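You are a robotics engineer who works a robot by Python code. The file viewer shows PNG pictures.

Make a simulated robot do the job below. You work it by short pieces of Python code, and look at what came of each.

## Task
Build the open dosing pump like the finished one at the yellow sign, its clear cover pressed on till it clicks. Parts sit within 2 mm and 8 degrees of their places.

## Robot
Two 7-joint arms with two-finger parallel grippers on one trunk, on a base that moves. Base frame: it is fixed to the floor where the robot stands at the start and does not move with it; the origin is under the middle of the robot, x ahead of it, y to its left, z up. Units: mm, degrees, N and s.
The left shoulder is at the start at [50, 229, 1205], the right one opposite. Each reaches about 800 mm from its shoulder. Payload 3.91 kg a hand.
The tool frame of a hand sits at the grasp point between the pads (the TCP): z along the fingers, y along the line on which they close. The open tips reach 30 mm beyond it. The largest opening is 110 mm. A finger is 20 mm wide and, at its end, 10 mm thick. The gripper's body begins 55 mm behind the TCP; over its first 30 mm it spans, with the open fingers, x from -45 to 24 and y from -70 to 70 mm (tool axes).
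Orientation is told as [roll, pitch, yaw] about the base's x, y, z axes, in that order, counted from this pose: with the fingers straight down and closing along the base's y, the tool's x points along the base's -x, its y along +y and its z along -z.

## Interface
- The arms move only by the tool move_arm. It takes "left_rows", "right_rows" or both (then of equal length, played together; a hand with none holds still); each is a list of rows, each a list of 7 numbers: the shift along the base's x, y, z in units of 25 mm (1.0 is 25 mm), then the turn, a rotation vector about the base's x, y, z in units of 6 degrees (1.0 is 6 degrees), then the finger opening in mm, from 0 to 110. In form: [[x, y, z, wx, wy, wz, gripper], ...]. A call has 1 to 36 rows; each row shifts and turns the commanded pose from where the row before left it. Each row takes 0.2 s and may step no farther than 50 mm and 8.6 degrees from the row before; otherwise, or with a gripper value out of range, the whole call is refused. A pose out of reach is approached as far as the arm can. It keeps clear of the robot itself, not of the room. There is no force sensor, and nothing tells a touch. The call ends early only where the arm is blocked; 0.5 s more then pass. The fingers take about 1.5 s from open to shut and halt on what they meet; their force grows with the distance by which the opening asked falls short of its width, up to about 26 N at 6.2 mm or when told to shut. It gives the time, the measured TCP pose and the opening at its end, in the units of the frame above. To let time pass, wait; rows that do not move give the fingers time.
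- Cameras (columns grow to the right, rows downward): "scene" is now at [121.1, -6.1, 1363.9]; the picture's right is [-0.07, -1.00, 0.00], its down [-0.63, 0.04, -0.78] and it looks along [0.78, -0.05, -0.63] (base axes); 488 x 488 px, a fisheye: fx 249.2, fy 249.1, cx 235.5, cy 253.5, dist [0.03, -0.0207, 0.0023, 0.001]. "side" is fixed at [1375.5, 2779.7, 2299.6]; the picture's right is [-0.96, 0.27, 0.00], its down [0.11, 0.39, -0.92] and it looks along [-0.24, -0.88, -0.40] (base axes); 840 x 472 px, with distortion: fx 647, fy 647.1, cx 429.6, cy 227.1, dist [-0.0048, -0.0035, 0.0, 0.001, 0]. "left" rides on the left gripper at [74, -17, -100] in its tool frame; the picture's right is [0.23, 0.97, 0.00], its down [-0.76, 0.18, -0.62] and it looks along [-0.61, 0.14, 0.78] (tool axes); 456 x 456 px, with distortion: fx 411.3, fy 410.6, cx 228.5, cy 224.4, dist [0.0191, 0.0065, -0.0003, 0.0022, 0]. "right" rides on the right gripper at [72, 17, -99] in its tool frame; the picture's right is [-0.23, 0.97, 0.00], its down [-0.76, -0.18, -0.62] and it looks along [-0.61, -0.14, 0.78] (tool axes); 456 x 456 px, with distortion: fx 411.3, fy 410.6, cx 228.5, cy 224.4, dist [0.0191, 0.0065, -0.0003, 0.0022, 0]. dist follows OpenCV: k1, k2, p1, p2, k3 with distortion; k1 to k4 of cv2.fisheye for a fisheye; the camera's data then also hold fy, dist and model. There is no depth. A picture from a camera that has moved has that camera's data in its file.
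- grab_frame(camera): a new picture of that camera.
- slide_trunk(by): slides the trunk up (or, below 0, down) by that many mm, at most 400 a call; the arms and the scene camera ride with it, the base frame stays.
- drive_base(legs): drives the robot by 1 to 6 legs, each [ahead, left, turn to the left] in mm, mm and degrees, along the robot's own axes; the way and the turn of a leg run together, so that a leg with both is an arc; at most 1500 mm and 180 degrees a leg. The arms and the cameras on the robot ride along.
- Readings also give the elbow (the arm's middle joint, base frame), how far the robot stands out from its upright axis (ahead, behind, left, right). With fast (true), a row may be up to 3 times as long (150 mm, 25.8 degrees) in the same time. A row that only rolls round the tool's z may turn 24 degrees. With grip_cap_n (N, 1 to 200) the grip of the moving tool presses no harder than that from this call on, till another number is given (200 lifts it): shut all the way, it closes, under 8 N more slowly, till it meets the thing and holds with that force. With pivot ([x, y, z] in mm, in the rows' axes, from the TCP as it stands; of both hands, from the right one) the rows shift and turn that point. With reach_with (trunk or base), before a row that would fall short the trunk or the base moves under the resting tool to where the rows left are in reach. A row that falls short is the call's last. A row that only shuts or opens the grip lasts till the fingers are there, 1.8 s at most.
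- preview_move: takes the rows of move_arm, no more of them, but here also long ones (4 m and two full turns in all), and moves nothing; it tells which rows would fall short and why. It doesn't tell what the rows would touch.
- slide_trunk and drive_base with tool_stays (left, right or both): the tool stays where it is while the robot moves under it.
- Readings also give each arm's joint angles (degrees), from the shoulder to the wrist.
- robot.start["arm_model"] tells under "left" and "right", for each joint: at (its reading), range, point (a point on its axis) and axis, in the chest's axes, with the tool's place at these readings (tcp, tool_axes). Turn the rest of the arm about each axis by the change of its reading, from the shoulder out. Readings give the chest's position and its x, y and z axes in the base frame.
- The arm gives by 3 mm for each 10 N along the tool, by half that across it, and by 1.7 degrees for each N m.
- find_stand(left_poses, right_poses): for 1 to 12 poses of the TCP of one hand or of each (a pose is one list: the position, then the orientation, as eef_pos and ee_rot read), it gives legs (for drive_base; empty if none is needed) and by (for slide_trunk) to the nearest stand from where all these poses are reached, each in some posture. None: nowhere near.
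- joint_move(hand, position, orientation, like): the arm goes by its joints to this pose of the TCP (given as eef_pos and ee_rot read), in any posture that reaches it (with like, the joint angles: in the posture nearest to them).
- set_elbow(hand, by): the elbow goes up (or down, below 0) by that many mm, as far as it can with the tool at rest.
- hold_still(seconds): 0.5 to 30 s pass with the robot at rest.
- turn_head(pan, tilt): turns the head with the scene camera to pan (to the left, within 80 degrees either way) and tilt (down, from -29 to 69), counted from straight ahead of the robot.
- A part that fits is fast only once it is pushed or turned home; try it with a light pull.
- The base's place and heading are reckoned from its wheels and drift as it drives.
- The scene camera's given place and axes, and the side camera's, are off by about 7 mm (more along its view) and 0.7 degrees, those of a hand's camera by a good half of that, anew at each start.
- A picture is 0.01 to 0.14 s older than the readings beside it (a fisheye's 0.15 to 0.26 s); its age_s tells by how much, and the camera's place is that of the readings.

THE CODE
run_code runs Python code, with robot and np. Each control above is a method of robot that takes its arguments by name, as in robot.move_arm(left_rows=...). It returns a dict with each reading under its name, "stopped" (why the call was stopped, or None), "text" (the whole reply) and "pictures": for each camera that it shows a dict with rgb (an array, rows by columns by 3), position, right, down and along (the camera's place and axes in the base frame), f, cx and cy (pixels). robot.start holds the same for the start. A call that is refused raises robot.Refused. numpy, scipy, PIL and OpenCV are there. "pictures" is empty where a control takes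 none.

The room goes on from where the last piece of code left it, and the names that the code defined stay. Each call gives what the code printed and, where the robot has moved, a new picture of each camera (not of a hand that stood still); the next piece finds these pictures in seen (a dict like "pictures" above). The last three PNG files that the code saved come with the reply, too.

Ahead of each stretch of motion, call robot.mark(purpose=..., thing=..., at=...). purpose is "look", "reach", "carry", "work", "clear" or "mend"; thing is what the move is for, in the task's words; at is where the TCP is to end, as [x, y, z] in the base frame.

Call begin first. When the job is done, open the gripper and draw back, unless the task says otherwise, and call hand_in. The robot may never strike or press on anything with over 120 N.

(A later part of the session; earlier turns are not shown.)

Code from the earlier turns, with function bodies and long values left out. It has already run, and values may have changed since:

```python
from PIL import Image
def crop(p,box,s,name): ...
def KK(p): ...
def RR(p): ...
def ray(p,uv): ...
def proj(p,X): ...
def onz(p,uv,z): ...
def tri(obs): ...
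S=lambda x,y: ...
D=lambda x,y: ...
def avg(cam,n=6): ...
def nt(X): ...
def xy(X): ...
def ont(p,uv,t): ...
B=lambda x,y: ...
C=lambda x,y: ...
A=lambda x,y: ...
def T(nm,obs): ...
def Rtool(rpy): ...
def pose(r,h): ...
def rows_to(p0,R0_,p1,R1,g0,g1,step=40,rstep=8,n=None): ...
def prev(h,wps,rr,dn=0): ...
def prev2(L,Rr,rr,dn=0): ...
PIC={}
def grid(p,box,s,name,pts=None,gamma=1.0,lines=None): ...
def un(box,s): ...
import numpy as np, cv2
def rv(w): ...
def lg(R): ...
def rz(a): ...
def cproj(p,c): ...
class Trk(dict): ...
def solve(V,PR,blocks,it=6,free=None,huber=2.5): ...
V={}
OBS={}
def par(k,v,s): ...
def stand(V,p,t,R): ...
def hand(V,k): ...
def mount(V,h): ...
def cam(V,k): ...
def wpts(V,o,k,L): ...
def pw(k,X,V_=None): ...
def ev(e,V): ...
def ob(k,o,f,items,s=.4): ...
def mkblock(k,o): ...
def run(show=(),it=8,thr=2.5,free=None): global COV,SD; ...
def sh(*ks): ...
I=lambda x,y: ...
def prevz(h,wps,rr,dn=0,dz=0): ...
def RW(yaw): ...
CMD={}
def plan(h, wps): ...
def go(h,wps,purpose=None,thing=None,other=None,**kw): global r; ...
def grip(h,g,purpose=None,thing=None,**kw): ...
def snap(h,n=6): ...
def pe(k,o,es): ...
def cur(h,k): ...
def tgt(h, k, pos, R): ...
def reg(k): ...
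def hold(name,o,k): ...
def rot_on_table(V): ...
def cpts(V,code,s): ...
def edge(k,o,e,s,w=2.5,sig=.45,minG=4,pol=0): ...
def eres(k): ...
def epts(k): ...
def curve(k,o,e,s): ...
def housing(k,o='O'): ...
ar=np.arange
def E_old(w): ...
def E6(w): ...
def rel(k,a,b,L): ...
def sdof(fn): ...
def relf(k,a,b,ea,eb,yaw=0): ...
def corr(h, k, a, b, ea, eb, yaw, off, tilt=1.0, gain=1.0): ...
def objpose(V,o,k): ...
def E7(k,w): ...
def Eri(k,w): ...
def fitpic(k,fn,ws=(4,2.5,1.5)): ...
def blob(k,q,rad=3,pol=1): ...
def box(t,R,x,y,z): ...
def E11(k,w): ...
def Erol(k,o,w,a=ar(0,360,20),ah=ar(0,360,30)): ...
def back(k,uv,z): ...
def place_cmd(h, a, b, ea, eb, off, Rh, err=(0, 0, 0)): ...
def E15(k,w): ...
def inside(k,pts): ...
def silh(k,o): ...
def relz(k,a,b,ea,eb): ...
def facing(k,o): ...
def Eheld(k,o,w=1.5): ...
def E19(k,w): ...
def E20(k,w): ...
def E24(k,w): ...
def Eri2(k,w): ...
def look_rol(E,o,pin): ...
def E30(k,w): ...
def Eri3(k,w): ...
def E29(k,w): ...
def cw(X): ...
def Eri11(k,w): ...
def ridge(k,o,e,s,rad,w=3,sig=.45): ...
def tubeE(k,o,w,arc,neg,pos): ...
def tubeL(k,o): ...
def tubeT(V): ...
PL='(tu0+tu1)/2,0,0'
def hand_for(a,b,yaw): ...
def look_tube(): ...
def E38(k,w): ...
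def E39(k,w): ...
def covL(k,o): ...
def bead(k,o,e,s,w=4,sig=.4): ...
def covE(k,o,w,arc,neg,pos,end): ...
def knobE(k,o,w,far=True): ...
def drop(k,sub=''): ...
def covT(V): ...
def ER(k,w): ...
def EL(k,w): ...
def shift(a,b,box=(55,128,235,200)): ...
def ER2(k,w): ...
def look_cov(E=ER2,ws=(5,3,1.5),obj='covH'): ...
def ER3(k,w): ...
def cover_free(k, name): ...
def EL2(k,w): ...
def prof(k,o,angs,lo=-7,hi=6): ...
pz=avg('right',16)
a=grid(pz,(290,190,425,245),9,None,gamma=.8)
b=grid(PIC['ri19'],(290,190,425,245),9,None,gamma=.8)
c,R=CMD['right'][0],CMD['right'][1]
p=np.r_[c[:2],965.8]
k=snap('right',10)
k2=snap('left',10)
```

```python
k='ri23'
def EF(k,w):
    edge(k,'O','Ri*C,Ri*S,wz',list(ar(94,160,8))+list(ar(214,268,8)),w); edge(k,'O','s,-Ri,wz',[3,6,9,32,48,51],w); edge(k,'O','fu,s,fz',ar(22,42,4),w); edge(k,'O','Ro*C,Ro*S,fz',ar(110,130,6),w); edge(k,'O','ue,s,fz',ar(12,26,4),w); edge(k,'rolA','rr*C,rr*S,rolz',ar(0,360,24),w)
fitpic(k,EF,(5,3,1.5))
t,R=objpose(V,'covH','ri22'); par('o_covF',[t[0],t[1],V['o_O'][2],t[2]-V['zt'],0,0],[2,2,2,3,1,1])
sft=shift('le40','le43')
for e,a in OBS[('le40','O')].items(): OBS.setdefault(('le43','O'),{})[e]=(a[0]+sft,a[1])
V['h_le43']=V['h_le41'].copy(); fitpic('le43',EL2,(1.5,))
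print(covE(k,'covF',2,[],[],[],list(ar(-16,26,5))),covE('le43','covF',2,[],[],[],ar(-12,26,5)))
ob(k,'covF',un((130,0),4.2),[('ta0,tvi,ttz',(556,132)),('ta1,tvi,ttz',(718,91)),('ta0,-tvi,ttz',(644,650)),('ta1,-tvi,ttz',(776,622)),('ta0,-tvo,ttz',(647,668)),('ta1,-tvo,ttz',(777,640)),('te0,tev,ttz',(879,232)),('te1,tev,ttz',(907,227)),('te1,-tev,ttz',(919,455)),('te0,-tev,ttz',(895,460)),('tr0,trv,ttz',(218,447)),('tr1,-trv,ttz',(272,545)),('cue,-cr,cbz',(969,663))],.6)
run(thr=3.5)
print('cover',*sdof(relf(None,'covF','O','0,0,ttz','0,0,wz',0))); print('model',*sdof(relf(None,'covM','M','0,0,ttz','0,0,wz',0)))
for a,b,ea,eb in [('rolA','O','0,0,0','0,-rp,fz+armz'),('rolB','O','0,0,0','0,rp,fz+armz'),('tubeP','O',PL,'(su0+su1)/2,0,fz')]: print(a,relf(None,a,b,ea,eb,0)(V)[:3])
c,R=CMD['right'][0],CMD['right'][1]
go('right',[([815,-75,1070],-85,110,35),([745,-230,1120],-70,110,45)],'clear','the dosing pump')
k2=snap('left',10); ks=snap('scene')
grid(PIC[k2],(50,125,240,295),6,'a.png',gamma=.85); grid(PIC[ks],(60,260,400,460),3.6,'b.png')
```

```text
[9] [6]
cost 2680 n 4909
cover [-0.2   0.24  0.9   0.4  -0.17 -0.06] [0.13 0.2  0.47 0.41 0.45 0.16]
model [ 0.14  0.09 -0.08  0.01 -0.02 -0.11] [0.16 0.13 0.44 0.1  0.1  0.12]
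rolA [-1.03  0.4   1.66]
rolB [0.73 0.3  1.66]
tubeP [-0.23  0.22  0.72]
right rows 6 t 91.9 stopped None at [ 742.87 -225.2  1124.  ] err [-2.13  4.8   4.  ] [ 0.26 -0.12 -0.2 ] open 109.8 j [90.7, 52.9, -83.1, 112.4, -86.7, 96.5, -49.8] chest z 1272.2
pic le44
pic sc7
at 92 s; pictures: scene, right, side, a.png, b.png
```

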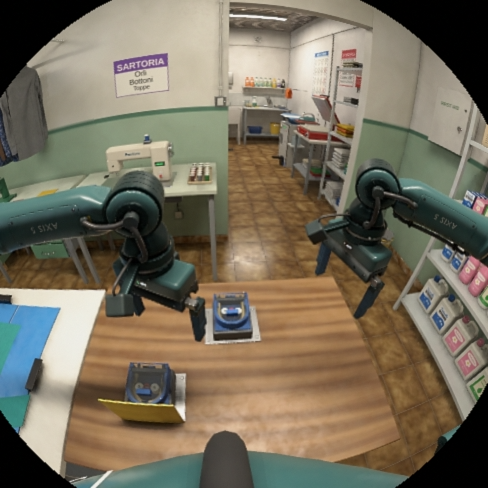

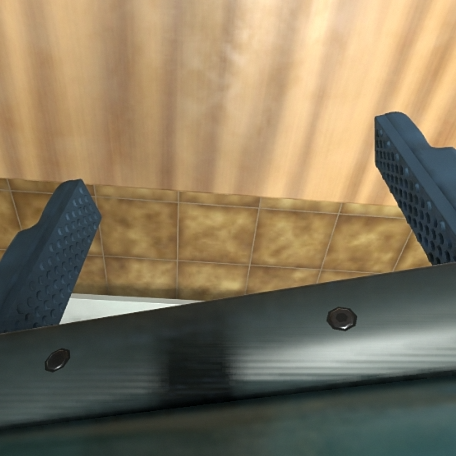

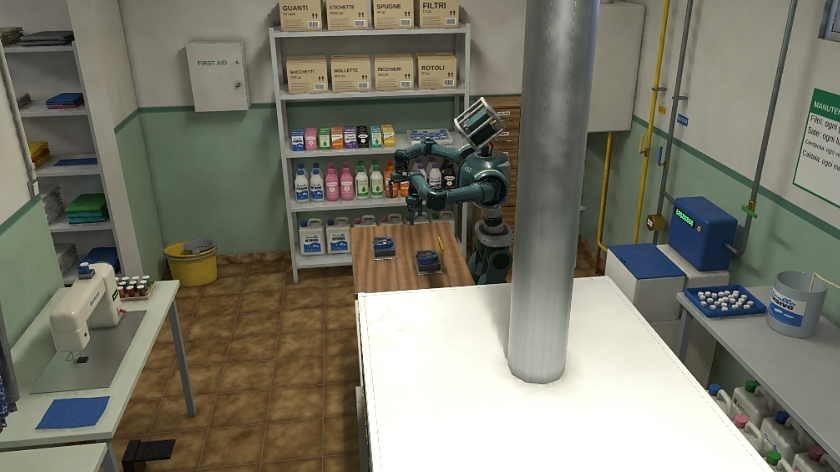

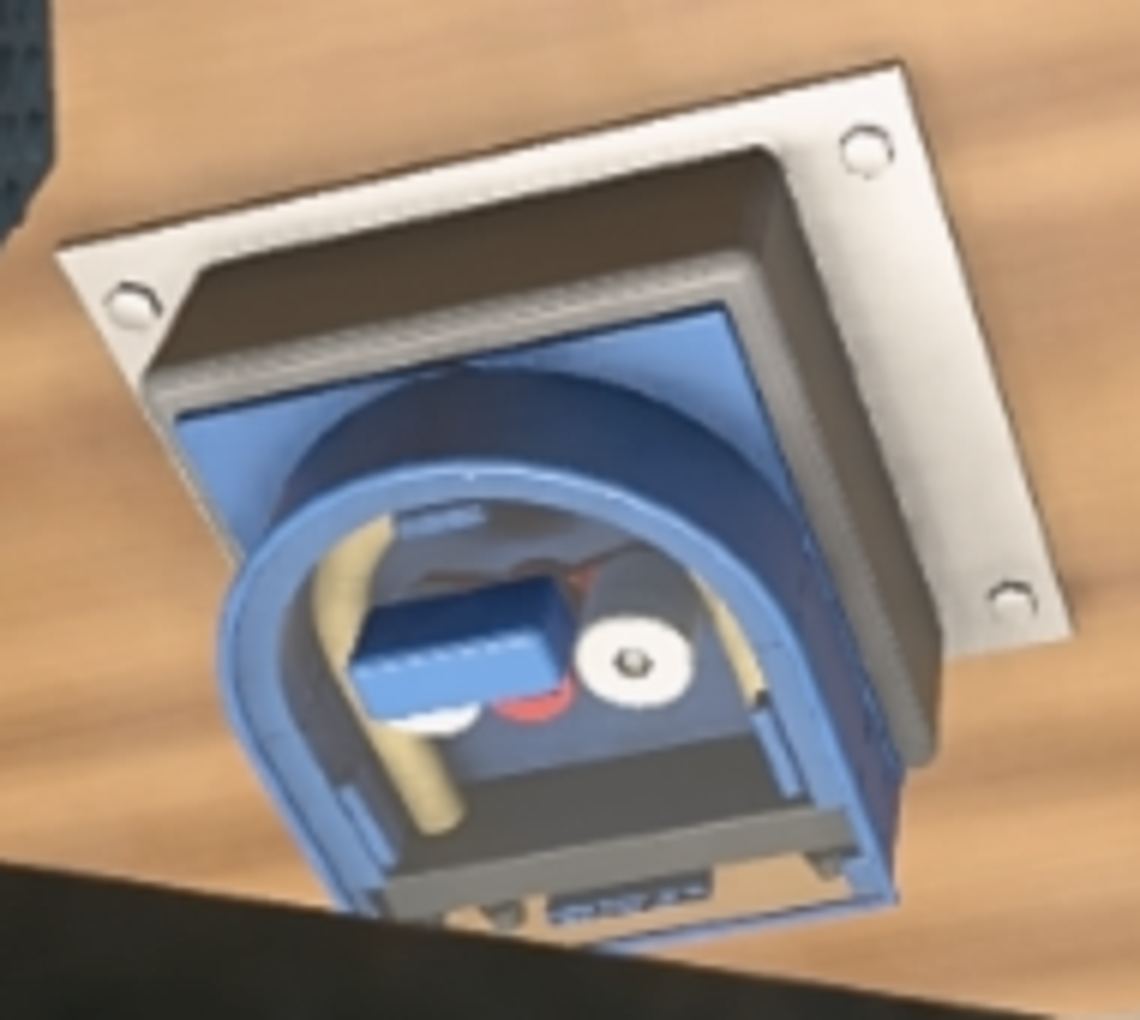

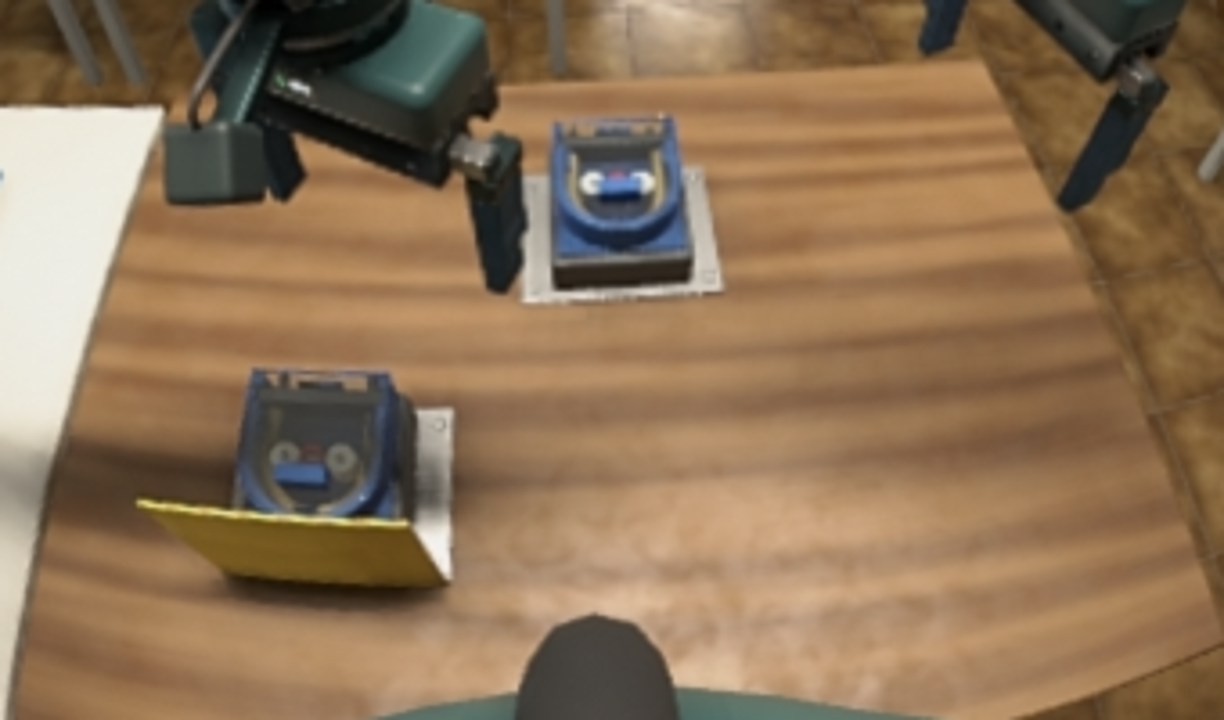

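Request:
hand_in()

```text
Handed in.
```

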